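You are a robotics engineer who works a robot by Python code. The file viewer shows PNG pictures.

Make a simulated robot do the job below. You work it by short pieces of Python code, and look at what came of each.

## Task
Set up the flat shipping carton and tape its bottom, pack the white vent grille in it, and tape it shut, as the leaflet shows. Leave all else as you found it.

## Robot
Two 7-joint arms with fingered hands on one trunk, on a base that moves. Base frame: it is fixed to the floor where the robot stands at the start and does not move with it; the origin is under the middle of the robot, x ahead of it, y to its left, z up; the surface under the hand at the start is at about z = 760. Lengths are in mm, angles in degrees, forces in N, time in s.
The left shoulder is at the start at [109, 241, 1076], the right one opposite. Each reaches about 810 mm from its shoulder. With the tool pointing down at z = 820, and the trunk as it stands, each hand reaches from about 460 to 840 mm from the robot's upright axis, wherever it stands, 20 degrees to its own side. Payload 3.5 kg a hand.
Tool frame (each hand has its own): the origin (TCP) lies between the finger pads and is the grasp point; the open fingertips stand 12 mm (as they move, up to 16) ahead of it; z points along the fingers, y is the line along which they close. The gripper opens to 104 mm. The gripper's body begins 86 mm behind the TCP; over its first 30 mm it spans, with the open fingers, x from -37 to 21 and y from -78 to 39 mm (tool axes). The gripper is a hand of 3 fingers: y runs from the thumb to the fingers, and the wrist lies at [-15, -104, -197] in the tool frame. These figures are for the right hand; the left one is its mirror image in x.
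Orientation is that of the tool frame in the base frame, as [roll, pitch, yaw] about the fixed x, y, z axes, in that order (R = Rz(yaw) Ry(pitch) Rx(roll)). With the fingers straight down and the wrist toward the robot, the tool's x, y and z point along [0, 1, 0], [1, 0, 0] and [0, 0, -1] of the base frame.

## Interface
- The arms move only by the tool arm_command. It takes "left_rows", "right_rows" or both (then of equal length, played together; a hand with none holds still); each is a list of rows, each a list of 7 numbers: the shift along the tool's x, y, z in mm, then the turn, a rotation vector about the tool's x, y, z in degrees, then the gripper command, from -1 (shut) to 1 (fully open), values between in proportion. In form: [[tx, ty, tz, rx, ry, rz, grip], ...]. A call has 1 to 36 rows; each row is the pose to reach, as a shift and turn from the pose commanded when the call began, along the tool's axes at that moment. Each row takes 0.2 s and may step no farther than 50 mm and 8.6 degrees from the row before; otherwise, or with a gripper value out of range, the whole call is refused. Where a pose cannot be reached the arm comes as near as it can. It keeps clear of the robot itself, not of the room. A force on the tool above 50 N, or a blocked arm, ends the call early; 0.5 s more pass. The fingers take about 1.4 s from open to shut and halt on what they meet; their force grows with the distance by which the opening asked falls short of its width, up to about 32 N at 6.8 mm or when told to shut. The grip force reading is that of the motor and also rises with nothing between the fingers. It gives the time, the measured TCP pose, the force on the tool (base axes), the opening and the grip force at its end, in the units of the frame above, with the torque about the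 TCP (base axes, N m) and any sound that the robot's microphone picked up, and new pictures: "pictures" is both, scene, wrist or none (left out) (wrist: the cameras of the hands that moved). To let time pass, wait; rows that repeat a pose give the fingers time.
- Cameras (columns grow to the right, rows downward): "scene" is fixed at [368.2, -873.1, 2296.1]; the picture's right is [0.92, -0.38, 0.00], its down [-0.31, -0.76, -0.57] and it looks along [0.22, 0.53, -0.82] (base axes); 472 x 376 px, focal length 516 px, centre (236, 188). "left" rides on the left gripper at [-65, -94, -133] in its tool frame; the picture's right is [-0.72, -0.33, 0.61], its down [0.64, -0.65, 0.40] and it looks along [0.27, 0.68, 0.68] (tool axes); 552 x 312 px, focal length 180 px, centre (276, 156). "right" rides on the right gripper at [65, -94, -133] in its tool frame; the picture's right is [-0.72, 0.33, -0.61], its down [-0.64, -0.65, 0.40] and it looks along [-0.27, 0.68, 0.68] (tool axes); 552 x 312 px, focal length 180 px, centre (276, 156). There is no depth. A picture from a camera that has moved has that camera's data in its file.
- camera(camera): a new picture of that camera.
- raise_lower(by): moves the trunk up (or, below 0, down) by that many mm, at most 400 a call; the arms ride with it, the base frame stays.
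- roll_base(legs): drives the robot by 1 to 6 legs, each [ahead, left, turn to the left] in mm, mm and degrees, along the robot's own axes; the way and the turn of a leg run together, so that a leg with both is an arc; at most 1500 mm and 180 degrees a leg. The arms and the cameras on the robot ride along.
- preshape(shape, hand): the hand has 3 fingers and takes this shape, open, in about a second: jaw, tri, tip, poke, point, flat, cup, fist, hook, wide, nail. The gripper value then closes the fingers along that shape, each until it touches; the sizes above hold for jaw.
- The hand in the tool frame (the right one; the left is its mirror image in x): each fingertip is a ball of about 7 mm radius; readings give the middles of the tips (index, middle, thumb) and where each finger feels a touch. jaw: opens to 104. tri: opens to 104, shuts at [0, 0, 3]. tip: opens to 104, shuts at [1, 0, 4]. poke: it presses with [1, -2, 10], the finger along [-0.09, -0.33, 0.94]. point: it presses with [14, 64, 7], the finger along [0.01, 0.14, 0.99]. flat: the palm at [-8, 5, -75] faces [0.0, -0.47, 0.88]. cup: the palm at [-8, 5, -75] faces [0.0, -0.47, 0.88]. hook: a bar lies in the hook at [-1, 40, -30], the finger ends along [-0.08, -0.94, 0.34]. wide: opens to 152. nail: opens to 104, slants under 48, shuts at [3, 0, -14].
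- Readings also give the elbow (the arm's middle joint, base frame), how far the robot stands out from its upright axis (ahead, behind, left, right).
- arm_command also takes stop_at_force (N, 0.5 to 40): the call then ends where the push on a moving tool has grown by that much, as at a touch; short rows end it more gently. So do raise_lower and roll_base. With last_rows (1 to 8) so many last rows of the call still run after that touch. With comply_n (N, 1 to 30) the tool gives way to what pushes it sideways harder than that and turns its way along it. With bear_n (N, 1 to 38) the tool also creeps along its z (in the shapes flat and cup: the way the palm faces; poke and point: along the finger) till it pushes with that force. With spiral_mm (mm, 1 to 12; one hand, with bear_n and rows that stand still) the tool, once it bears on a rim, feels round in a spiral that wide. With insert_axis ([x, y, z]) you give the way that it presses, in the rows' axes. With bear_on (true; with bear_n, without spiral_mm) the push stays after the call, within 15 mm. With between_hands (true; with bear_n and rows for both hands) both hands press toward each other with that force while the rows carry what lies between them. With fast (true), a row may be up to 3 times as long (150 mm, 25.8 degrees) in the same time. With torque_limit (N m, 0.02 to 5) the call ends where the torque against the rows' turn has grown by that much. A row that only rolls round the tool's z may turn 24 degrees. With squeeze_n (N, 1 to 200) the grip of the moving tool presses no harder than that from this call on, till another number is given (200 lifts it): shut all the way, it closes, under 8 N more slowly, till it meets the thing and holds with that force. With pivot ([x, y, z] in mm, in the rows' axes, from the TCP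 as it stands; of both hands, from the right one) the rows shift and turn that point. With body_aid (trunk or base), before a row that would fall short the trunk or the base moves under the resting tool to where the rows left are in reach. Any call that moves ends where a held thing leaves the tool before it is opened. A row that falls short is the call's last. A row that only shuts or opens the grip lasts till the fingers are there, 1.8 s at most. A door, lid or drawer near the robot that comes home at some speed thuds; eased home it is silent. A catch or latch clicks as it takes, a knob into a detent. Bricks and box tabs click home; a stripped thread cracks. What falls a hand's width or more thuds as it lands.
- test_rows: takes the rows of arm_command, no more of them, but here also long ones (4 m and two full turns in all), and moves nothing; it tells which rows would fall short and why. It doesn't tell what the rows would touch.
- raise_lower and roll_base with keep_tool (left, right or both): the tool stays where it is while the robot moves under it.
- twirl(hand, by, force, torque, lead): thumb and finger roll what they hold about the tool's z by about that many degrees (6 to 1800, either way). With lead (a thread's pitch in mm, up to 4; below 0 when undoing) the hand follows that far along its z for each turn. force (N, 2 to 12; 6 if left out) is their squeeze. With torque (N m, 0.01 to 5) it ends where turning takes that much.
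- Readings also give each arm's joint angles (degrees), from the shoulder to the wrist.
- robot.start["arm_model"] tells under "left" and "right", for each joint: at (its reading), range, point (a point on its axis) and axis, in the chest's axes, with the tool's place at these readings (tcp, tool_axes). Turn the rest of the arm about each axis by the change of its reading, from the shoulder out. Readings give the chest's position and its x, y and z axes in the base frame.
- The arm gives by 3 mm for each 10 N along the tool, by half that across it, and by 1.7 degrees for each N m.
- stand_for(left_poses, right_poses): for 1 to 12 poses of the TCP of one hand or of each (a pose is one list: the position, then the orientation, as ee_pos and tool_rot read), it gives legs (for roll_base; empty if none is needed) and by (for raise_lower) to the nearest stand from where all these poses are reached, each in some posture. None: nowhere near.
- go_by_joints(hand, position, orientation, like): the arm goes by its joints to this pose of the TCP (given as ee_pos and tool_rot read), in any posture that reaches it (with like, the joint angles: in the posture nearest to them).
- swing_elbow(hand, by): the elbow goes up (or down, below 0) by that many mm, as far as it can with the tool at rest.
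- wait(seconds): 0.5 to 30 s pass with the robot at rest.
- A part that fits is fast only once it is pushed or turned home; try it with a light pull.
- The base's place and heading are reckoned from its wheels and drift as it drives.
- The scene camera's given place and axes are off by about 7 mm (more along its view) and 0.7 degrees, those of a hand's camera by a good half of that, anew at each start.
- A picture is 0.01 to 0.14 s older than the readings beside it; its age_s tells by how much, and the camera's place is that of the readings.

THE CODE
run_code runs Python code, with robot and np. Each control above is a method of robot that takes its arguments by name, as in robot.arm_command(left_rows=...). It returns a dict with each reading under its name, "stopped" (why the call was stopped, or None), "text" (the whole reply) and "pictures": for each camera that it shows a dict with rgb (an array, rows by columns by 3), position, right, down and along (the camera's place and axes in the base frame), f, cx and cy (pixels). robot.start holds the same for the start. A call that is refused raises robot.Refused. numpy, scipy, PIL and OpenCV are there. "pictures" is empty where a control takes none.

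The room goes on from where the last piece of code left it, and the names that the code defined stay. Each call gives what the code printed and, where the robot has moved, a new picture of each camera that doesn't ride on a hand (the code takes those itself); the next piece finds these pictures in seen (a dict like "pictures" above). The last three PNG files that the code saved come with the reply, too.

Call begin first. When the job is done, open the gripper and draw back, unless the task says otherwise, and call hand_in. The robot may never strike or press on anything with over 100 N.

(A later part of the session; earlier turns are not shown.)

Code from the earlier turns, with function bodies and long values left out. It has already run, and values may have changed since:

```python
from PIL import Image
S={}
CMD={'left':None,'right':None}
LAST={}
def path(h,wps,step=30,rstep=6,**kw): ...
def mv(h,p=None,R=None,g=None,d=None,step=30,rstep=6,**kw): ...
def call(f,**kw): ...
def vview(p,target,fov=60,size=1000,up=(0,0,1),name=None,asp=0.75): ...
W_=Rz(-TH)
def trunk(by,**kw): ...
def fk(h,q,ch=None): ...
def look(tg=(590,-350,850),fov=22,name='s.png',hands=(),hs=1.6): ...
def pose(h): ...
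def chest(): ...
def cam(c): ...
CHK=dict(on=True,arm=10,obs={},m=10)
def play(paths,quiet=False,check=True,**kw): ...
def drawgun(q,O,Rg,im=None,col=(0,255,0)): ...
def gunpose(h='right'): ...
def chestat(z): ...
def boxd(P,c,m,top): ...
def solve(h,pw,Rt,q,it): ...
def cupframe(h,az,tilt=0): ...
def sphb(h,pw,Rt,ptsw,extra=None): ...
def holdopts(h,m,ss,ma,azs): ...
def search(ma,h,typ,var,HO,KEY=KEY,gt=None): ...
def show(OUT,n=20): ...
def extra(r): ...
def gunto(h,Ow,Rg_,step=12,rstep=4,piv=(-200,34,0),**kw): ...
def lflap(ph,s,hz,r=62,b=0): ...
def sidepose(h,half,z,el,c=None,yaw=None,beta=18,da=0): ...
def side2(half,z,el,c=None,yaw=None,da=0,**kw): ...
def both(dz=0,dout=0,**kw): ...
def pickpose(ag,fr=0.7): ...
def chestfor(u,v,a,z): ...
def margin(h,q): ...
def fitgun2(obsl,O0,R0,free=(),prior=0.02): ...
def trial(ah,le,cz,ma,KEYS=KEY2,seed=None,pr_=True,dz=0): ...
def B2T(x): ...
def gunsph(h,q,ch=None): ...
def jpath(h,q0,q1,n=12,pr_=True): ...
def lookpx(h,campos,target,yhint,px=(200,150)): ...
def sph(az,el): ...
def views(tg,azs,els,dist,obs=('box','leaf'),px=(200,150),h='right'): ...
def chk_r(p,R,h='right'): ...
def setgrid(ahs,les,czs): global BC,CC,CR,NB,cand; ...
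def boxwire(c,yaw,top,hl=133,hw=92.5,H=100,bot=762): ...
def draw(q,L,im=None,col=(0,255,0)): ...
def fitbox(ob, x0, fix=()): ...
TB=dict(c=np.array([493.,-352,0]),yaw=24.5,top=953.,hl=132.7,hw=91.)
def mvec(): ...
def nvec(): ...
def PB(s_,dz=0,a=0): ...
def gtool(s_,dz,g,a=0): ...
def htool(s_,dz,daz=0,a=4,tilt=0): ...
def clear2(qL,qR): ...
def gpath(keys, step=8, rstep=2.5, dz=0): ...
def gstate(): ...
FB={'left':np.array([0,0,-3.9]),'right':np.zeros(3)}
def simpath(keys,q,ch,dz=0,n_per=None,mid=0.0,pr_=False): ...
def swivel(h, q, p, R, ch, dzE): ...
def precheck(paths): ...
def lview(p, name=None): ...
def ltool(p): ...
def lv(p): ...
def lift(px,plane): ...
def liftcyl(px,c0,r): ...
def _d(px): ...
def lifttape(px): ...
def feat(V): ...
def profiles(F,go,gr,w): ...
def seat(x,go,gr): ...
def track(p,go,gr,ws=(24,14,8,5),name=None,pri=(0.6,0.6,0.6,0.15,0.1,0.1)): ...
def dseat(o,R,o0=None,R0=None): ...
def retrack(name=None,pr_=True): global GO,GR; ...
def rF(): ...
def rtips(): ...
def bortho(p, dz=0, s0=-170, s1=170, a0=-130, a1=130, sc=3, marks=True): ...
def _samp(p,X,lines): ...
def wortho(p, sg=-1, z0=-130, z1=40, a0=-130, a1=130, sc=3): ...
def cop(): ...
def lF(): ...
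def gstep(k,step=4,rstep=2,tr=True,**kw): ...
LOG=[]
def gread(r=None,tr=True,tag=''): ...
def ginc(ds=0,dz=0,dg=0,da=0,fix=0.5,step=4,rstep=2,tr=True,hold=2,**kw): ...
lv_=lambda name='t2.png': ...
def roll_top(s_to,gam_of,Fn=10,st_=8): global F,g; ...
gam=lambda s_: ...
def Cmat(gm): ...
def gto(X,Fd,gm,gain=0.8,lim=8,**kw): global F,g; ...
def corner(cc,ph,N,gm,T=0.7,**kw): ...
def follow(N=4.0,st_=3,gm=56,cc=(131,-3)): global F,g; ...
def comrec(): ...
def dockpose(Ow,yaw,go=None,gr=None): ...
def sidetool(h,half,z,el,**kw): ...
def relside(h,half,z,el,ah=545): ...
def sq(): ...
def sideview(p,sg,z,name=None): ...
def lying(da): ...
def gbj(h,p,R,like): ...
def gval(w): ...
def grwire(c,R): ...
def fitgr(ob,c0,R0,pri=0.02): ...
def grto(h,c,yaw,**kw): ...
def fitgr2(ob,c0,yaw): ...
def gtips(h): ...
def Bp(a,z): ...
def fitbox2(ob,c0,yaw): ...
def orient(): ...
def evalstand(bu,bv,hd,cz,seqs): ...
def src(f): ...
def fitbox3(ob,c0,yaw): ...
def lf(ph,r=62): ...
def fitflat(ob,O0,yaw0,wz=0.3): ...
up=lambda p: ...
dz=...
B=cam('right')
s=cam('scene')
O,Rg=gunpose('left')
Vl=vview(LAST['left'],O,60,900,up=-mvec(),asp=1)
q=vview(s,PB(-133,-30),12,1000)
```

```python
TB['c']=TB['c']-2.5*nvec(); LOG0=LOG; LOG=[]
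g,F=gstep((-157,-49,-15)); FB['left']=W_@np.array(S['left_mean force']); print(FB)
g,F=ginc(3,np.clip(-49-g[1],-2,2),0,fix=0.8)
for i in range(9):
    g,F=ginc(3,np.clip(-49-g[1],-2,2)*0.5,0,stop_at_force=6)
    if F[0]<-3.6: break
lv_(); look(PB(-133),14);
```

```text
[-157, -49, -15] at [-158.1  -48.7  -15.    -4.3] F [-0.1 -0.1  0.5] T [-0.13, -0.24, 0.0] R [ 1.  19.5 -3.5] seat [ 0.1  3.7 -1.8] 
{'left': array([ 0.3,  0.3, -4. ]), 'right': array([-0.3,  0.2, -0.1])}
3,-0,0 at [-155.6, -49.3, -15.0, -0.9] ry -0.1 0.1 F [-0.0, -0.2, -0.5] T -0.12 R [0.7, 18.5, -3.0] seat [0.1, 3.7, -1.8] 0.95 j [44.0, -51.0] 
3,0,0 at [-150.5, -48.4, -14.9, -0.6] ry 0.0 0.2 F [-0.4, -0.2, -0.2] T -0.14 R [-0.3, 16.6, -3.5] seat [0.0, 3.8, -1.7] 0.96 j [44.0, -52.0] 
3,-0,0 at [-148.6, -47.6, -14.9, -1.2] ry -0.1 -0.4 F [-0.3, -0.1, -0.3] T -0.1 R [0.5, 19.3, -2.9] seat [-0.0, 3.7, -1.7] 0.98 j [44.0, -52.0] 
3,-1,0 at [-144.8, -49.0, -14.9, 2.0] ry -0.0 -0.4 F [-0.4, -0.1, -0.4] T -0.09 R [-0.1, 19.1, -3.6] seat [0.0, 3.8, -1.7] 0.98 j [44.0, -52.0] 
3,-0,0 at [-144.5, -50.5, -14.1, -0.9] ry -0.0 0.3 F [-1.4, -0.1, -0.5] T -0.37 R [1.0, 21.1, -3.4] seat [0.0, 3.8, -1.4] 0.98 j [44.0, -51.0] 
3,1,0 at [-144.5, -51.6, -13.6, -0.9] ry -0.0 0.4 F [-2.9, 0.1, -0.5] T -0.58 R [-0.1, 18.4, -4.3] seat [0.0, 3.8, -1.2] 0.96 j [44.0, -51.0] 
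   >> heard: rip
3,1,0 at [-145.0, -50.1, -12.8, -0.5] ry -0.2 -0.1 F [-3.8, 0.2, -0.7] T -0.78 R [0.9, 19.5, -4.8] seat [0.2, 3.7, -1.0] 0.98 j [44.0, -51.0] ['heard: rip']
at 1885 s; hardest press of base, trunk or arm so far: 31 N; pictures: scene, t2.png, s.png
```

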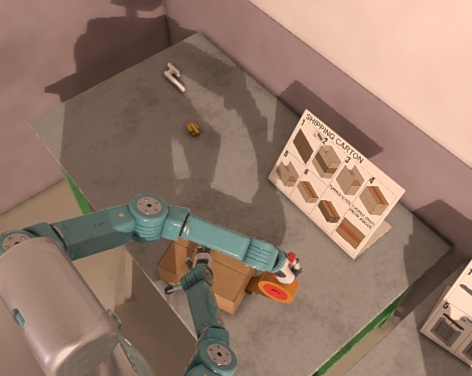

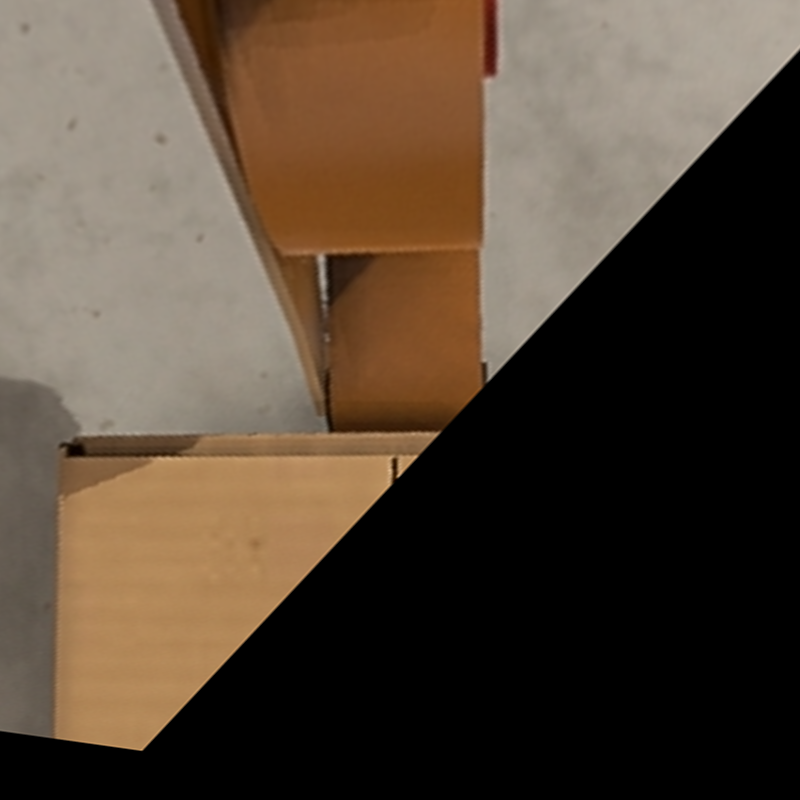

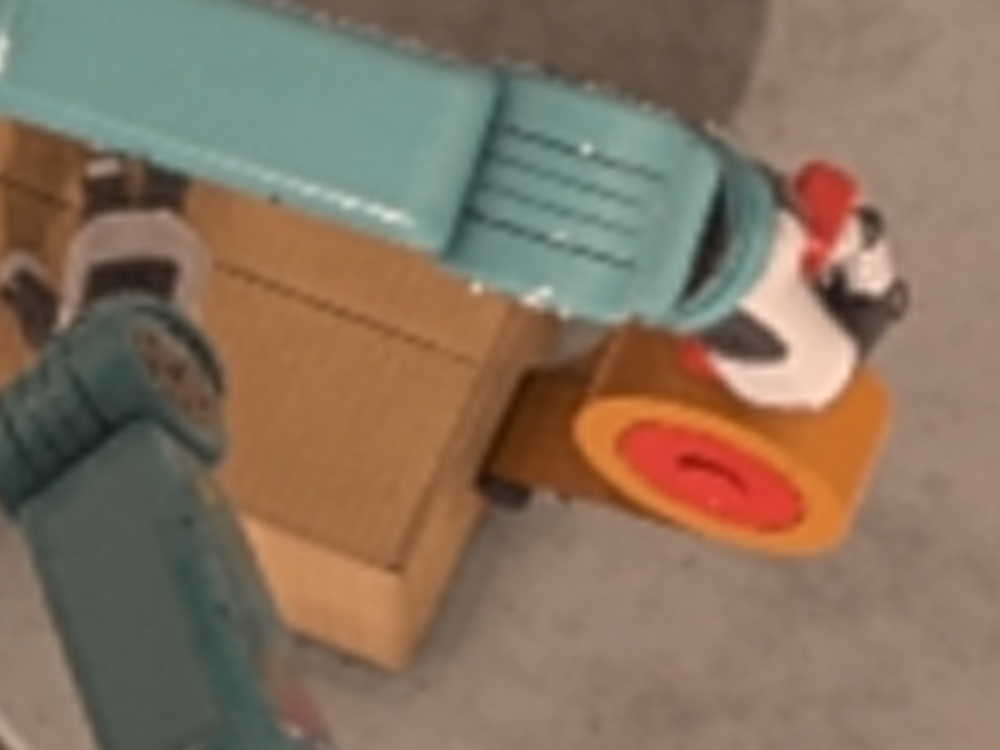

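```python
g,F=ginc(2,0)
for i in range(7):
    g,F=ginc(np.clip((4.5+F[0])*1.5,-3,3),5)
    if g[1]>-18: break
s=look(PB(-133,-40),10); lv_();
```

```text
2,0,0 at [-146.5, -52.0, -12.4, 0.0] ry -0.0 -0.1 F [-4.6, 0.4, -0.2] T -0.91 R [1.1, 19.0, -3.4] seat [0.2, 3.7, -0.9] 0.95 j [43.0, -51.0] 
   >> heard: snap, rip
-0,5,0 at [-146.1, -46.6, -12.1, 1.4] ry -0.1 -0.0 F [-4.7, -0.5, -0.7] T -1.03 R [1.2, 18.9, -3.1] seat [0.1, 3.6, -0.8] 0.96 j [43.0, -51.0] ['heard: snap, rip']
-0,5,0 at [-145.2, -42.5, -12.4, -0.6] ry -0.1 0.1 F [-4.3, -0.7, -0.1] T -1.02 R [1.3, 18.0, -2.9] seat [0.2, 3.7, -0.9] 0.98 j [43.0, -52.0] 
0,5,0 at [-144.7, -36.4, -12.4, 0.0] ry -0.0 0.2 F [-4.6, -0.5, -0.2] T -0.99 R [0.6, 17.6, -2.9] seat [0.1, 3.7, -0.9] 0.96 j [44.0, -53.0] 
   >> heard: rip
-0,5,0 at [-145.0, -31.3, -12.5, -1.0] ry -0.0 0.2 F [-4.1, -1.0, -0.6] T -0.98 R [0.2, 18.4, -3.8] seat [0.1, 3.7, -1.0] 0.96 j [44.0, -53.0] ['heard: rip']
1,5,0 at [-145.5, -27.3, -12.3, -1.1] ry -0.1 0.1 F [-4.6, -0.6, -0.5] T -1.01 R [0.6, 18.8, -4.0] seat [0.1, 3.7, -1.0] 0.96 j [44.0, -54.0] 
-0,5,0 at [-144.1, -21.4, -12.7, -0.2] ry 0.2 -0.0 F [-5.5, -0.5, -0.4] T -1.13 R [0.1, 17.6, -3.9] seat [0.1, 3.7, -1.1] 0.98 j [44.0, -55.0] 
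   >> heard: rip
-2,5,0 at [-143.9, -16.1, -13.0, 1.4] ry 0.3 -0.0 F [-4.8, -0.6, -0.4] T -1.0 R [0.5, 18.3, -1.6] seat [0.1, 3.7, -1.1] 0.96 j [45.0, -55.0] ['heard: rip']
at 1895 s; hardest press of base, trunk or arm so far: 31 N; pictures: scene, s.png, t2.png
```

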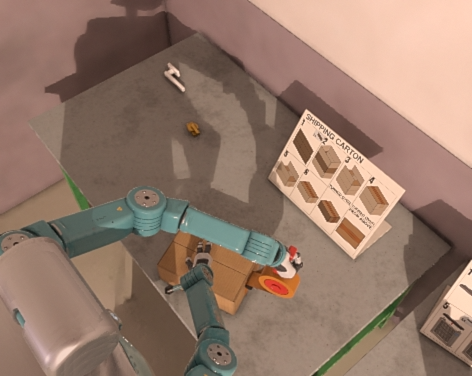

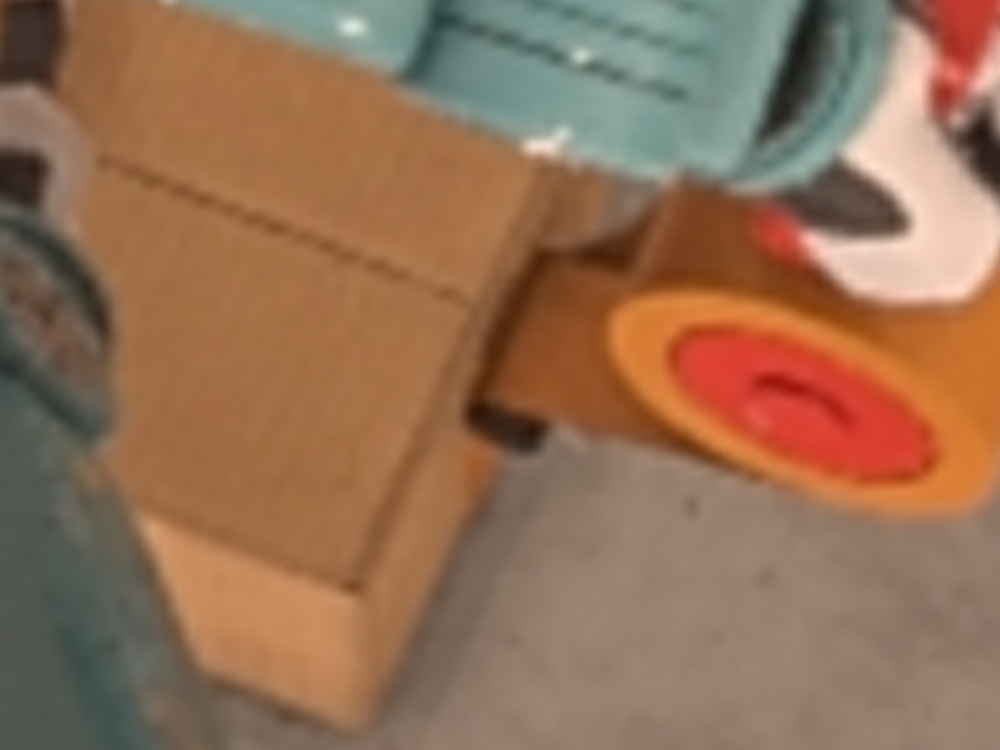

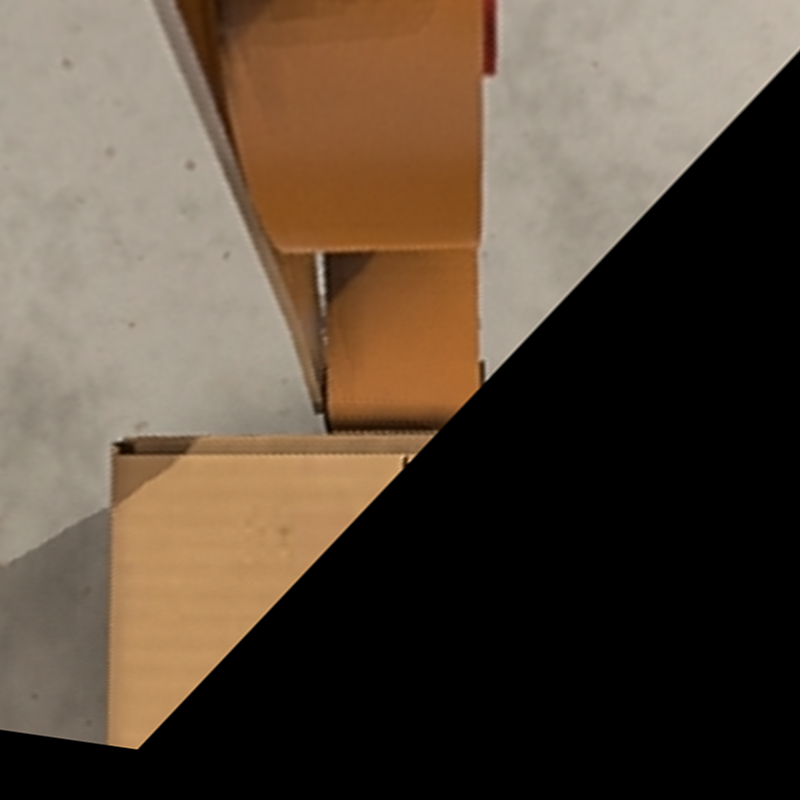

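```python
for i in range(16):
    if g[1]<-6: g,F=ginc(np.clip((4.5+F[0])*1.5,-3,3),5,0.5)
    else:
        th=np.arctan2(max(g[1]+3,0),max(-(g[0]+131),0.1)); N=-F[0]*np.cos(th)+F[1]*np.sin(th)
        g,F=ginc(1.5+np.clip((4.5-N)*1.0,-2,2)*np.cos(th),3*np.cos(th)-np.clip((5-N)*0.3,-1,1)*np.sin(th),0.5)
    if g[0]>-126: break
s=look(PB(-133,-20),12); lv_();
```

```text
-1,5,0 at [-145.6, -11.4, -12.6, 0.8] ry 0.1 0.0 F [-4.6, 0.2, -0.8] T -0.93 R [2.2, 18.7, -2.3] seat [0.1, 3.7, -1.1] 0.96 j [45.0, -56.0] 
-0,5,0 at [-144.1, -6.3, -12.1, 0.7] ry 0.3 0.4 F [-4.5, -0.2, -0.6] T -0.93 R [1.0, 17.8, -2.9] seat [-0.2, 3.8, -1.0] 0.95 j [45.0, -56.0] 
0,5,0 at [-144.1, 0.2, -11.8, 0.7] ry 0.1 0.2 F [-4.3, 0.4, -0.6] T -0.82 R [0.6, 17.8, -4.2] seat [-0.3, 3.8, -1.0] 0.95 j [46.0, -57.0] 
2,3,0 at [-143.1, 4.9, -11.5, 0.5] ry 0.0 0.2 F [-4.6, 2.1, -0.4] T -0.83 R [0.9, 17.8, -2.7] seat [-0.5, 3.8, -1.4] 0.98 j [46.0, -57.0] 
   >> heard: rip
1,3,0 at [-138.9, 7.8, -11.2, 0.7] ry -0.2 -0.2 F [-4.5, 3.6, -0.1] T -0.53 R [1.0, 18.3, -1.9] seat [-0.3, 3.9, -1.6] 0.98 j [46.0, -57.0] ['heard: rip']
1,2,0 at [-134.9, 9.3, -11.3, -1.4] ry -0.1 -0.1 F [-2.9, 3.5, 0.2] T -0.31 R [0.2, 18.5, -2.7] seat [-0.2, 3.9, -1.7] 0.96 j [45.0, -58.0] 
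2,1,0 at [-133.9, 12.1, -10.9, -0.4] ry -0.2 0.2 F [-3.6, 2.7, -0.7] T -0.45 R [1.1, 18.1, -2.3] seat [-0.3, 3.9, -1.6] 0.96 j [45.0, -58.0] 
2,0,0 at [-133.7, 12.3, -10.0, -0.8] ry 0.0 -0.5 F [-3.9, 3.0, -0.2] T -0.48 R [0.9, 18.2, -1.9] seat [-0.1, 3.8, -1.6] 0.96 j [45.0, -57.0] 
2,0,0 at [-132.5, 11.7, -9.3, -0.8] ry -0.1 -0.0 F [-4.5, 4.3, -0.5] T -0.62 R [2.1, 18.1, -1.9] seat [-0.0, 3.8, -1.6] 0.96 j [44.0, -57.0] 
1,0,0 at [-134.2, 11.3, -8.6, -0.6] ry -0.0 0.1 F [-5.3, 4.8, -0.2] T -0.6 R [0.9, 17.8, -0.9] seat [-0.1, 3.8, -1.6] 0.96 j [44.0, -57.0] 
1,1,0 at [-132.5, 13.1, -8.2, 1.9] ry 0.1 -0.1 F [-5.3, 5.3, -0.8] T -0.68 R [1.6, 17.8, -2.0] seat [-0.1, 3.8, -1.5] 0.95 j [44.0, -57.0] 
1,1,0 at [-118.9, 14.4, -10.3, 2.1] ry 0.1 -0.3 F [-0.9, 5.2, -0.5] T 0.41 R [1.4, 18.3, 0.6] seat [-0.2, 4.0, -2.1] 0.98 j [45.0, -58.0]
at 1906 s; hardest press of base, trunk or arm so far: 31 N; pictures: scene, s.png, t2.png
```

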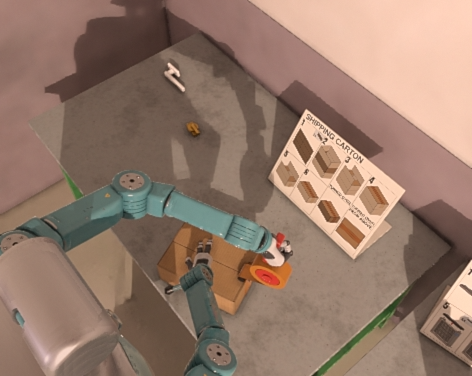

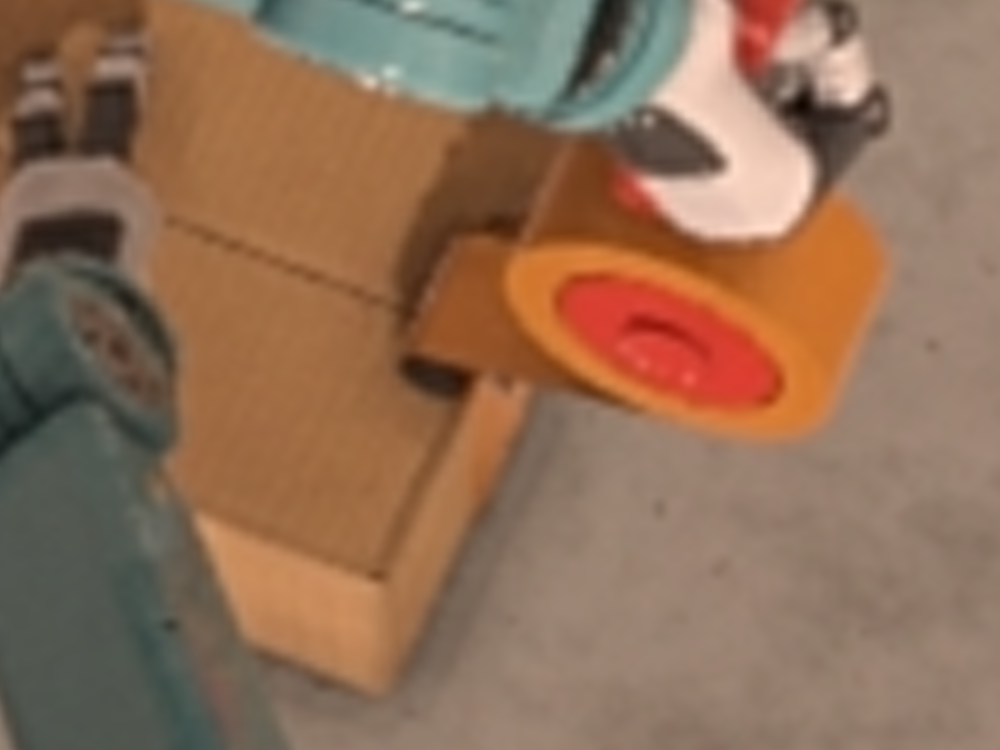

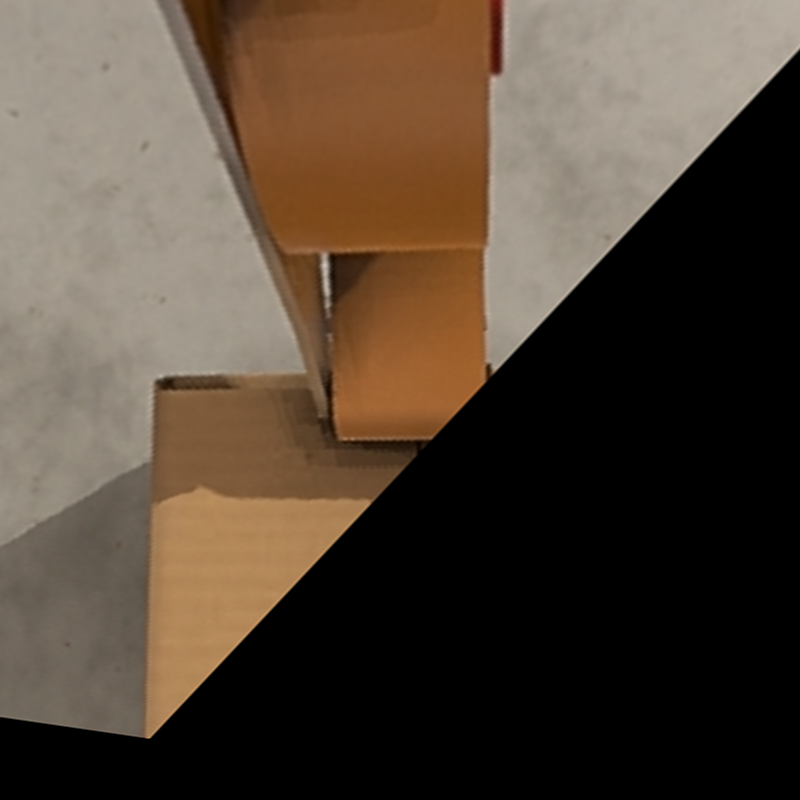

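```python
gam=lambda s_: np.interp(s_,[-125,-80,-40,0,50,90,133],[-6,0,5,10,18,26,35])
roll_top(-78,gam,10,6)
s=look(PB(-100,0),14); B=cam('right'); Image.fromarray(bortho(B)).save('t1.png')
```

```text
6,-1,3 at [-113.4, 14.8, -7.4, 0.8] ry 0.1 -0.3 F [-0.7, 7.5, -0.5] T 0.45 R [0.3, 18.8, -2.8] seat [-0.0, 4.1, -2.2] 0.95 j [43.0, -56.0] 
6,-1,3 at [-105.6, 14.3, -4.9, -0.5] ry -0.4 -0.8 F [-1.1, 8.1, -0.6] T 0.42 R [0.7, 17.4, -3.6] seat [0.4, 3.9, -2.8] 0.85 j [42.0, -55.0] 
   >> heard: rip
6,-0,2 at [-100.8, 16.6, -2.5, 1.0] ry -0.1 0.2 F [-1.3, 9.0, -1.1] T 0.37 R [1.0, 17.4, -1.6] seat [0.2, 3.9, -2.7] 0.96 j [40.0, -53.0] ['heard: rip']
6,-0,1 at [-96.4, 14.7, -1.7, -0.2] ry -0.1 0.3 F [-1.1, 9.6, -0.4] T 0.38 R [0.8, 17.2, 1.2] seat [0.2, 4.0, -2.7] 0.93 j [39.0, -53.0] 
6,-0,0 at [-87.1, 15.5, -2.0, -2.1] ry -0.2 0.1 F [-1.3, 9.8, -0.4] T 0.48 R [0.7, 17.4, 0.0] seat [0.1, 4.0, -3.2] 0.86 j [39.0, -53.0] 
6,-0,2 at [-83.7, 14.8, 0.5, -1.2] ry -0.1 0.2 F [-0.9, 10.1, -0.7] T 0.4 R [0.7, 17.9, -1.6] seat [0.2, 4.0, -2.7] 0.94 j [38.0, -51.0] 
   >> heard: rip
6,0,-0 at [-80.8, 14.7, 0.8, -0.1] ry -0.0 0.2 F [-0.8, 11.2, -0.7] T 0.39 R [0.5, 17.2, -2.1] seat [0.2, 4.0, -2.6] 0.95 j [38.0, -51.0] ['heard: rip']
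3,0,-1 at [-73.7, 15.3, -0.7, -0.5] ry -0.1 -0.2 F [-1.5, 10.0, -0.6] T 0.31 R [0.4, 17.8, -0.3] seat [0.1, 3.9, -3.4] 0.89 j [39.0, -51.0]
at 1917 s; hardest press of base, trunk or arm so far: 31 N; pictures: scene, s.png, t1.png
```

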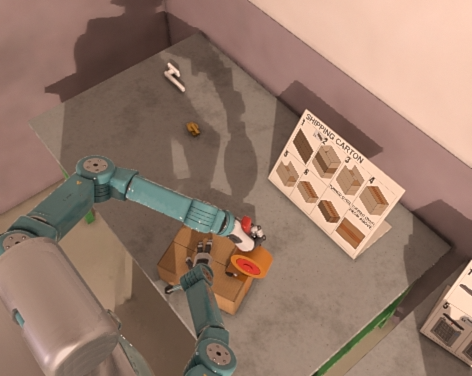

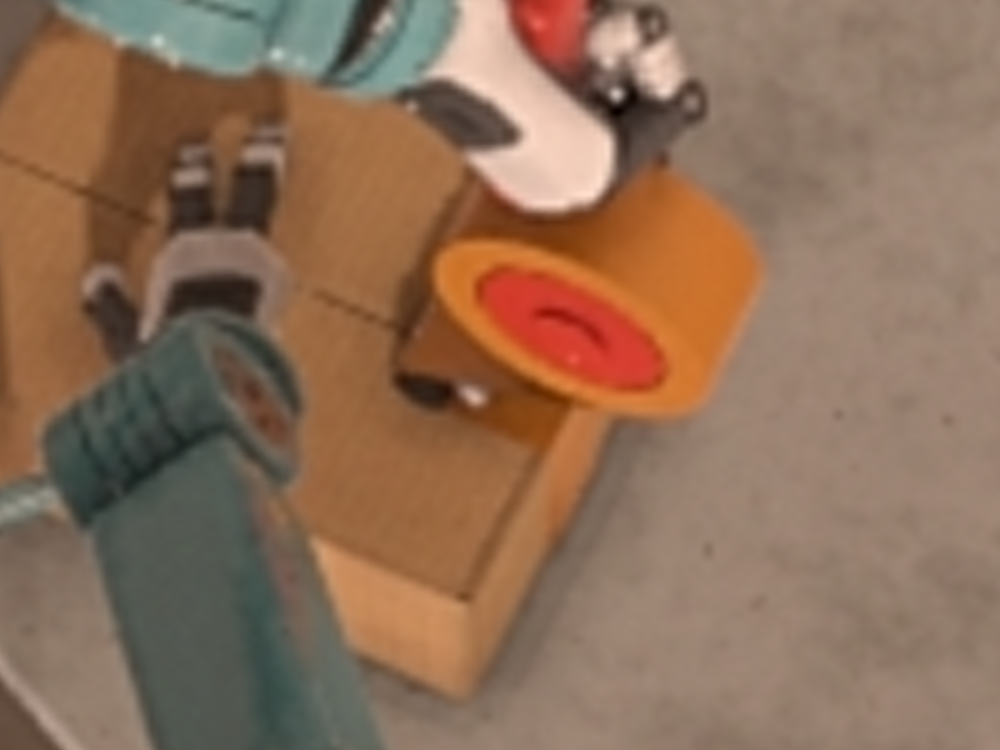

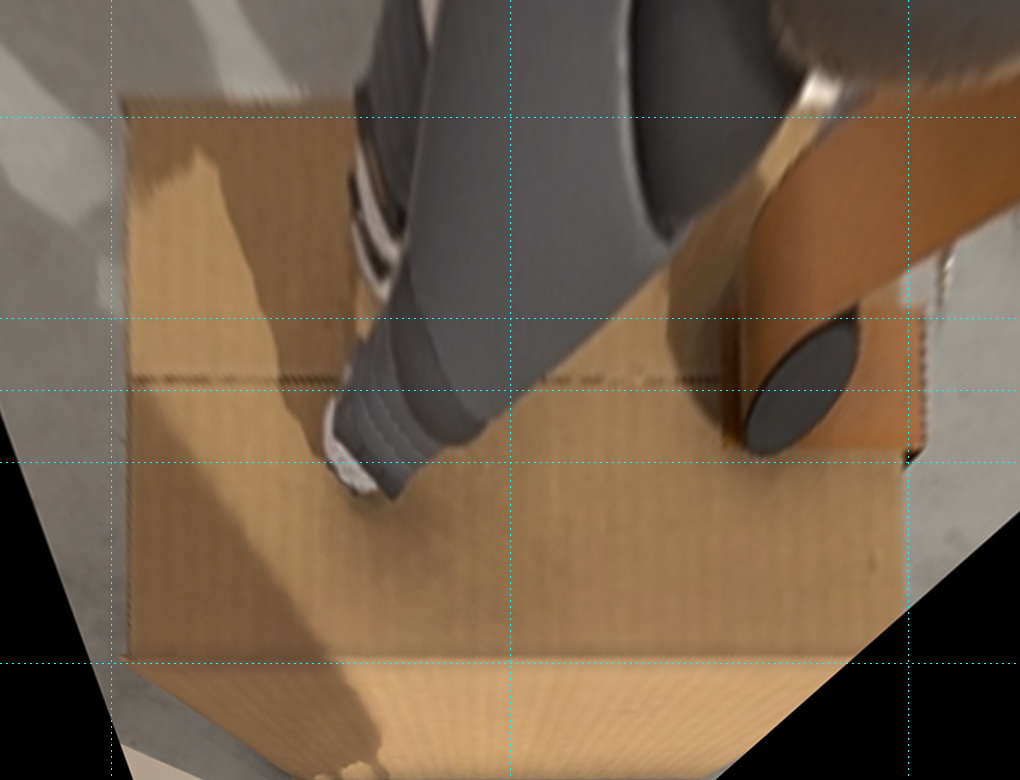

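```python
for dz in (-6,0,8,25):
    mv('right',*htool(39,dz,-15,0.5,5),step=4,quiet=True); gread()
path('right',[htool(35,45,-15,-60,3),htool(10,50,-15,-150,0)],step=20,quiet=True); g,F=gread()
mv('right',*htool(-110,50,-15,-150,0),step=20,quiet=True); g,F=gread()
s=look(PB(0,0),20); B=cam('right'); vview(B,PB(-50,-10),75,1000,name='t1.png');
```

```text
at [-73.6, 15.3, -0.9, -1.1] ry -0.1 -0.2 F [-1.2, 10.9, -0.1] T 0.35 R [2.4, 9.7, 3.6] seat [0.1, 3.8, -3.5] 0.89 j [39.0, -51.0] 
 at [-73.6, 15.4, -1.0, -1.2] ry -0.1 -0.1 F [-1.2, 10.6, -0.8] T 0.36 R [1.4, 4.3, 0.4] seat [0.1, 3.8, -3.5] 0.89 j [39.0, -51.0] 
 at [-73.5, 15.3, -1.0, -1.0] ry -0.2 -0.3 F [-1.4, 11.8, -1.2] T 0.37 R [-1.3, 0.9, 0.6] seat [0.2, 3.8, -3.6] 0.89 j [39.0, -51.0] 
 at [-76.4, 14.5, -0.2, -0.7] ry -0.1 -0.3 F [-1.4, 10.2, -0.7] T 0.41 R [-0.2, 0.3, -0.0] seat [0.2, 3.9, -2.8] 0.89 j [39.0, -51.0] 
 at [-74.3, 15.1, -0.8, -1.2] ry -0.2 -0.3 F [-1.8, 10.8, -0.1] T 0.43 R [0.1, -0.8, 0.6] seat [0.3, 3.8, -3.3] 0.89 j [39.0, -50.0] 
 at [-74.2, 15.1, -0.8, -1.2] ry -0.2 -0.2 F [-1.7, 11.5, -1.9] T 0.43 R [-1.3, -0.1, 0.4] seat [0.1, 3.9, -3.3] 0.91 j [39.0, -50.0]
at 1926 s; hardest press of base, trunk or arm so far: 31 N; pictures: scene, s.png, t1.png
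```

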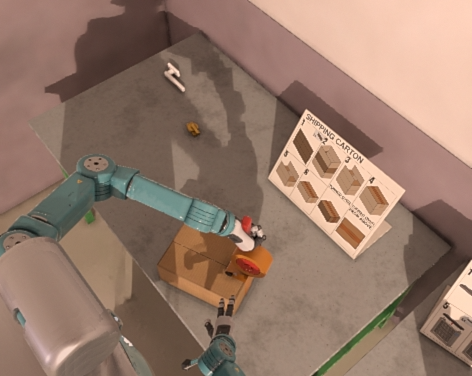

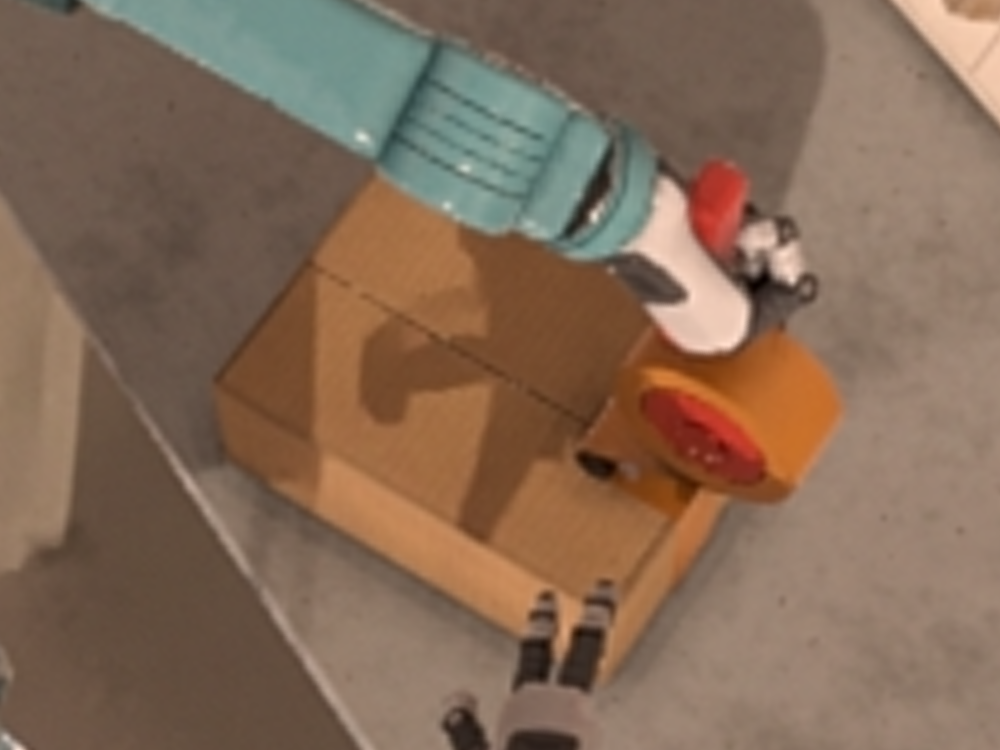

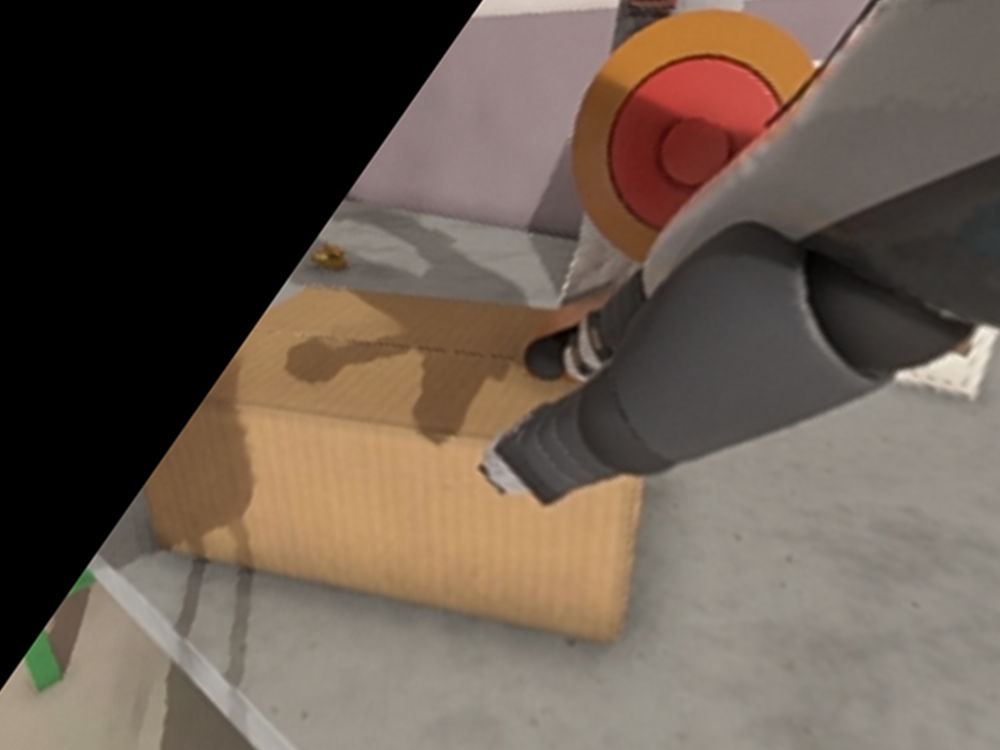

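```python
roll_top(30,gam,8.5,8)
s=look(PB(0,0),20); lv_();
```

```text
8,1,3 at [-64.8, 15.0, 1.5, -0.5] ry -0.1 -0.2 F [-1.1, 8.5, -1.1] T 0.33 R [-1.0, -0.1, 1.0] seat [0.3, 3.9, -3.2] 0.9 j [38.0, -48.0] 
   >> heard: rip
8,0,1 at [-60.6, 15.9, 4.1, 1.7] ry -0.1 -0.1 F [-0.6, 9.1, -1.2] T 0.25 R [-0.9, 0.2, -1.4] seat [0.4, 3.9, -2.6] 0.86 j [37.0, -46.0] ['heard: rip']
8,0,-1 at [-49.5, 16.1, 2.5, 1.3] ry -0.0 -0.5 F [-1.1, 9.7, -0.3] T 0.27 R [0.0, -0.0, -0.2] seat [0.6, 3.8, -3.5] 0.91 j [38.0, -46.0] 
8,0,2 at [-43.3, 15.9, 5.3, 0.1] ry 0.1 0.1 F [-0.5, 9.4, -0.8] T 0.23 R [0.3, -0.1, 0.1] seat [0.2, 3.9, -3.0] 0.89 j [36.0, -43.0] 
   >> heard: rip
8,0,0 at [-37.0, 15.1, 6.2, 2.2] ry 0.2 0.1 F [-0.3, 8.1, -0.4] T 0.17 R [0.2, -0.0, 0.3] seat [0.4, 4.0, -2.4] 0.88 j [36.0, -42.0] ['heard: rip']
8,-0,0 at [-26.6, 15.6, 5.7, 1.0] ry 0.1 0.2 F [-0.5, 8.6, 0.3] T 0.16 R [-0.7, -0.0, 0.7] seat [0.2, 4.0, -2.9] 0.89 j [37.0, -42.0] 
8,0,2 at [-18.3, 15.9, 7.6, -0.5] ry -0.1 0.3 F [-1.0, 7.4, -0.5] T 0.16 R [-0.7, -0.5, 0.7] seat [0.4, 4.0, -2.9] 0.86 j [36.0, -38.0] 
   >> heard: rip
8,-0,1 at [-15.3, 15.4, 9.9, 0.6] ry 0.2 0.5 F [-0.7, 8.1, -0.3] T 0.1 R [-0.6, -0.0, 0.6] seat [-0.2, 4.2, -2.2] 0.91 j [36.0, -35.0] ['heard: rip']
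8,-0,-1 at [-4.4, 15.8, 8.4, -1.0] ry -0.1 0.1 F [-1.3, 10.2, 0.0] T 0.08 R [-0.1, 0.1, 0.1] seat [0.1, 4.0, -3.1] 0.88 j [37.0, -35.0] 
8,0,2 at [4.9, 14.9, 10.7, -0.3] ry 0.1 -0.1 F [-0.4, 8.0, -0.9] T 0.16 R [-0.1, -0.1, 0.4] seat [0.1, 4.1, -2.7] 0.86 j [37.0, -31.0] 
   >> heard: rip
8,-0,1 at [9.9, 15.6, 12.8, 0.9] ry 0.1 0.2 F [-0.5, 8.7, -0.4] T 0.02 R [-0.7, 1.0, 0.3] seat [-0.1, 4.1, -2.1] 0.89 j [37.0, -27.0] ['heard: rip']
8,0,0 at [18.4, 15.7, 12.2, 0.9] ry 0.1 -0.1 F [-0.8, 8.6, -0.8] T 0.01 R [0.2, -0.1, -0.5] seat [-0.0, 4.1, -2.7] 0.83 j [37.0, -26.0] 
8,0,2 at [27.7, 14.9, 14.1, 0.5] ry -0.0 -0.3 F [-0.8, 8.7, 0.0] T -0.07 R [-1.3, 0.5, 0.6] seat [0.3, 4.0, -2.9] 0.88 j [37.0, -22.0] 
   >> heard: rip
2,0,1 at [29.0, 14.2, 15.1, -0.2] ry 0.2 -0.1 F [-1.1, 6.9, -0.5] T 0.03 R [0.4, -0.0, 0.2] seat [0.1, 4.1, -2.3] 0.91 j [36.0, -20.0] ['heard: rip']
at 1939 s; hardest press of base, trunk or arm so far: 31 N; pictures: scene, s.png, t2.png
```

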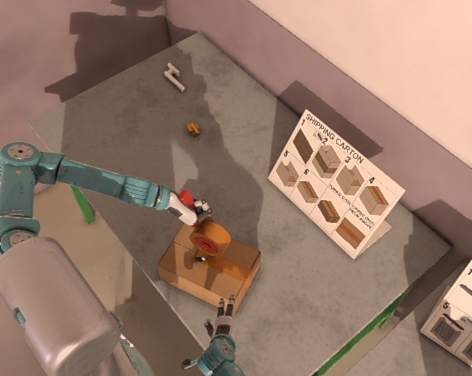

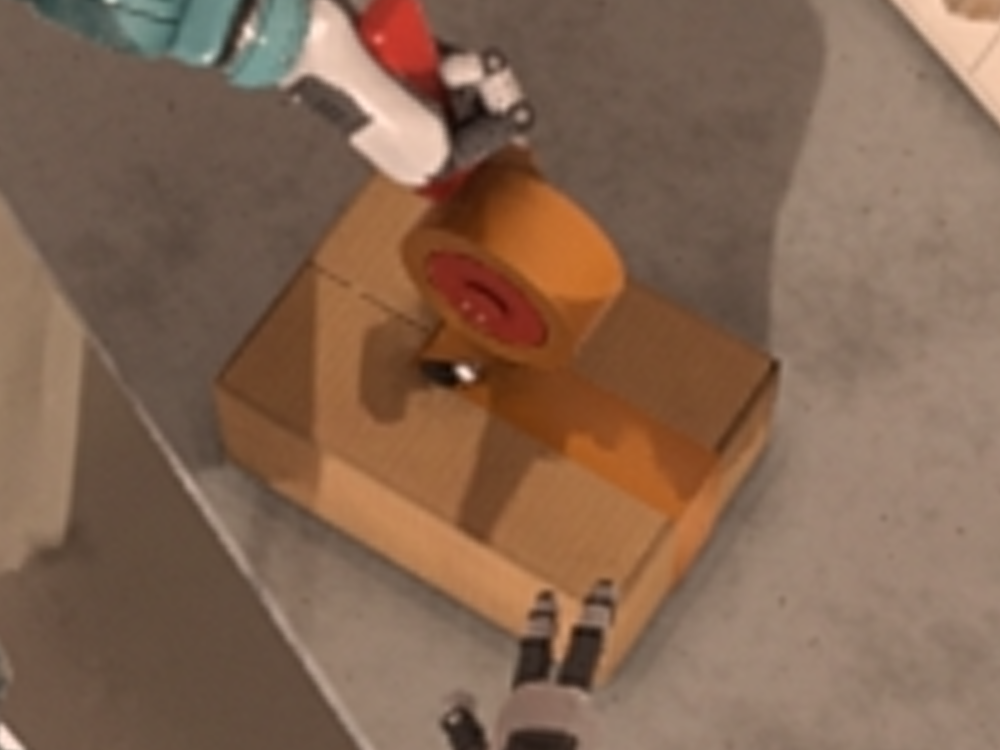

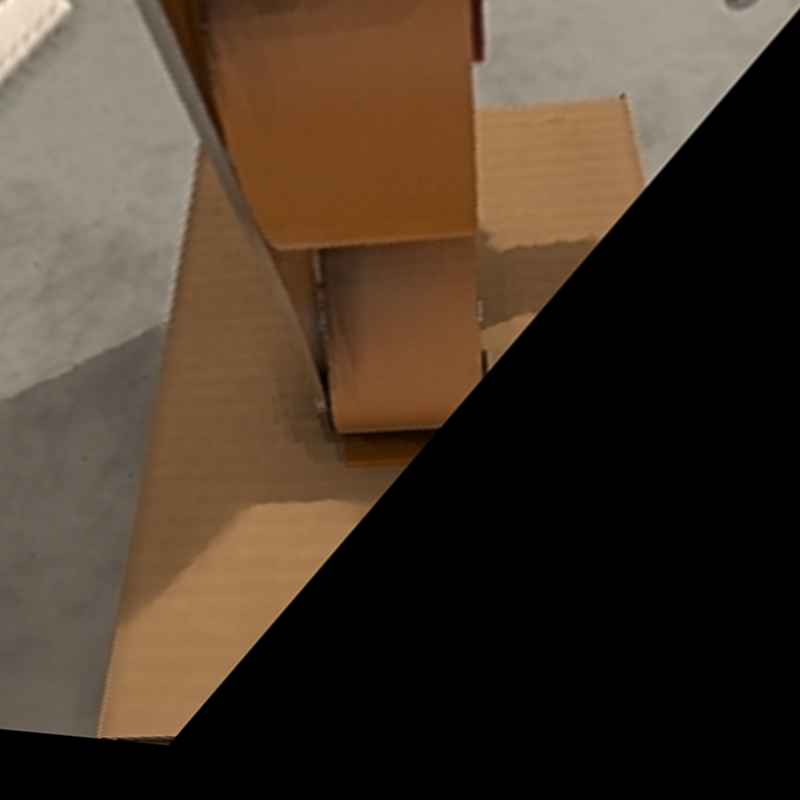

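```python
path('right',[htool(-90,45,-15,-60,3),htool(-88,30,-15,0,5),htool(-88,8,-15,0,5)],step=20,quiet=True)
for dz in (2,-2,-5,-8,-11):
    mv('right',*htool(-88,dz,-15,0,5),step=3,quiet=True,stop_at_force=15); print(dz,rF())
    if rF()[1]>15: break
HDZ=dz
print(cop()); g,F=gread()
q0=np.array(S['left_joint angles'],float); ch=chest(); print(q0,S['left_elbow'])
for de in (0,40,80):
    q=swivel('left',q0,*pose('left'),ch,de)
    keys=[(30,14,15),(50,14,22),(75,14,27),(100,13,36),(125,12,46),(145,-5,56),(150,-66,56),(150,-66,40),(200,-66,40)]
    mm,em,o=simpath(keys,q,ch); o=np.array(o)
    print(de,round(fk('left',q,ch)[2][3][2]),round(mm),round(em),'j5',np.round(o[:,4]),'j6',np.round(o[:,5]))
```

```text
2 [-0.8  2.8 -0.3]
-2 [-1.1  5.7 -1.3]
-5 [-2.   9.2 -2.3]
-8 [-3.  14.1 -2.8]
-11 [-3.9 16.4 -2.8]
(array([-83.,  -9.]), array([-3.8, 16.3, -3.6]))
 at [28.1, 15.3, 15.0, 0.7] ry 0.4 0.2 F [-1.2, 6.6, 0.1] T -0.03 R [-3.8, 16.3, -3.6] seat [0.1, 4.3, -2.3] 0.95 j [36.0, -20.0] 
[ 57.   71.5 -76.7 118.4  36.1 -20.4 -62.1] [203.5, -7.8, 1273.8]
0 1276 26 0 j5 [34. 37. 42. 43. 43. 40. 39. 37.] j6 [-3. 11. 34. 58. 80. 88. 57. 66.]
40 1316 26 0 j5 [-1.  6. 20. 19. 13.  3.  8.  8.] j6 [-3.  9. 29. 50. 72. 83. 50. 59.]
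80 1356 20 0 j5 [-41. -41. -35. -28. -23. -27. -33. -30.] j6 [-4. 11. 32. 52. 73. 85. 54. 63.]
at 1946 s; hardest press of base, trunk or arm so far: 31 N; pictures: scene
```

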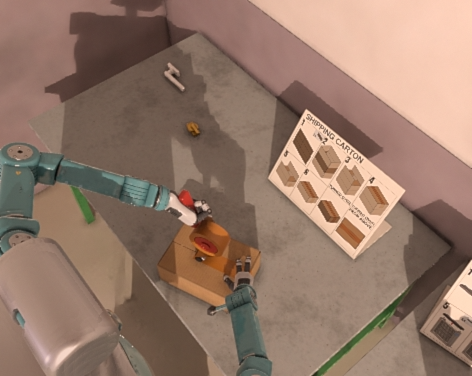

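```python
mv('right',*htool(-90,-11,-15,-1.5,5),step=2,quiet=True); print(rF())
keep=CMD['left']; call('swing_elbow',hand='left',by=40); CMD['left']=keep; g,F=gread()
gam=lambda s_: np.interp(s_,[30,50,75,100,125],[15,22,27,36,46])
roll_top(75,gam,7.5,6)
if abs(g[3])<5: roll_top(122,gam,6.5,6)
s=look(PB(60,0),18); lv_();
```

```text
[ 1.4 15.3  0.5]
 at [28.5, 15.5, 15.1, 0.7] ry 0.3 0.3 F [0.0, 7.2, -0.3] T 0.04 R [0.5, 17.1, -0.0] seat [0.1, 4.3, -2.3] 0.93 j [18.0, -16.0] 
6,-0,2 at [34.9, 15.4, 16.7, -1.3] ry 0.1 0.4 F [-0.9, 6.9, -0.8] T -0.09 R [-0.2, 17.7, 1.7] seat [0.0, 4.3, -2.3] 0.93 j [16.0, -13.0] 
6,-0,2 at [41.0, 14.1, 18.5, -0.3] ry 0.1 -0.4 F [-1.1, 7.6, -0.4] T -0.1 R [0.2, 15.6, 1.0] seat [0.2, 4.3, -3.0] 0.86 j [11.0, -9.0] 
6,0,2 at [48.1, 13.7, 20.8, 0.3] ry 0.2 0.1 F [-0.2, 6.1, -1.1] T -0.1 R [0.6, 16.1, 1.1] seat [0.2, 4.2, -2.9] 0.88 j [3.0, -5.0] 
   >> heard: rip
6,-1,2 at [51.4, 14.2, 23.6, 0.0] ry -0.0 0.4 F [-0.4, 6.2, -1.4] T -0.22 R [-0.5, 16.4, 0.9] seat [-0.0, 4.4, -2.1] 0.89 j [-2.0, -1.0] ['heard: rip']
6,-1,-0 at [57.6, 15.0, 23.9, 2.1] ry 0.3 -0.0 F [-1.3, 7.2, -0.7] T -0.29 R [0.7, 16.9, 1.0] seat [-0.1, 4.4, -2.0] 0.89 j [-3.0, 1.0] 
6,-0,1 at [64.6, 13.6, 24.1, 0.4] ry -0.1 0.3 F [-0.8, 7.0, -0.5] T -0.21 R [-0.2, 16.2, -0.0] seat [-0.3, 4.4, -2.6] 0.85 j [-1.0, 3.0] 
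6,-0,2 at [68.5, 14.0, 26.3, -0.1] ry -0.1 0.2 F [-0.5, 8.4, -0.5] T -0.29 R [1.0, 16.4, -3.6] seat [-0.2, 4.4, -2.6] 0.83 j [6.0, 7.0] 
   >> heard: rip
6,0,1 at [74.8, 14.5, 27.2, 0.2] ry -0.1 0.3 F [-1.2, 6.5, -0.6] T -0.3 R [0.7, 16.5, -2.5] seat [-0.2, 4.5, -2.2] 0.88 j [9.0, 9.0] ['heard: rip']
6,-0,2 at [79.8, 15.0, 29.3, -0.5] ry 0.2 -0.1 F [-0.8, 6.4, -0.9] T -0.29 R [0.7, 16.4, -1.5] seat [-0.2, 4.5, -2.1] 0.88 j [10.0, 14.0] 
6,-0,2 at [88.1, 14.2, 30.1, -0.1] ry -0.1 -0.4 F [-0.4, 5.4, -0.6] T -0.18 R [1.0, 17.3, -2.2] seat [-0.0, 4.4, -2.8] 0.9 j [13.0, 18.0] 
   >> heard: rip
6,-1,3 at [93.6, 13.6, 33.6, -0.0] ry 0.1 0.1 F [-0.4, 4.9, -0.4] T -0.26 R [0.7, 16.9, -3.1] seat [-0.2, 4.5, -2.3] 0.9 j [16.0, 24.0] ['heard: rip']
6,-1,2 at [97.0, 13.2, 36.2, 0.5] ry 0.1 -0.1 F [-0.7, 6.2, -0.9] T -0.39 R [1.3, 17.2, -1.8] seat [0.0, 4.5, -2.3] 0.89 j [16.0, 29.0] 
6,-0,1 at [102.7, 12.7, 37.2, -0.5] ry 0.1 -0.1 F [-0.7, 6.3, -0.5] T -0.47 R [0.8, 16.6, -2.1] seat [0.0, 4.5, -2.4] 0.86 j [17.0, 32.0] 
6,-0,2 at [111.2, 11.3, 39.0, -0.9] ry -0.0 0.0 F [-1.1, 7.2, -0.3] T -0.53 R [1.8, 16.0, -2.6] seat [-0.2, 4.4, -2.9] 0.88 j [16.0, 36.0] 
   >> heard: rip
6,1,3 at [115.0, 12.1, 42.2, 0.5] ry 0.0 0.2 F [-0.8, 6.0, -0.7] T -0.47 R [1.1, 16.8, -2.0] seat [-0.2, 4.5, -2.4] 0.94 j [16.0, 42.0] ['heard: rip']
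6,-1,2 at [120.2, 13.4, 44.6, -0.7] ry -0.0 0.1 F [-0.5, 6.3, -0.7] T -0.52 R [1.2, 15.6, -1.8] seat [-0.2, 4.5, -2.5] 0.94 j [15.0, 47.0]
at 1967 s; hardest press of base, trunk or arm so far: 31 N; pictures: scene, s.png, t2.png
```

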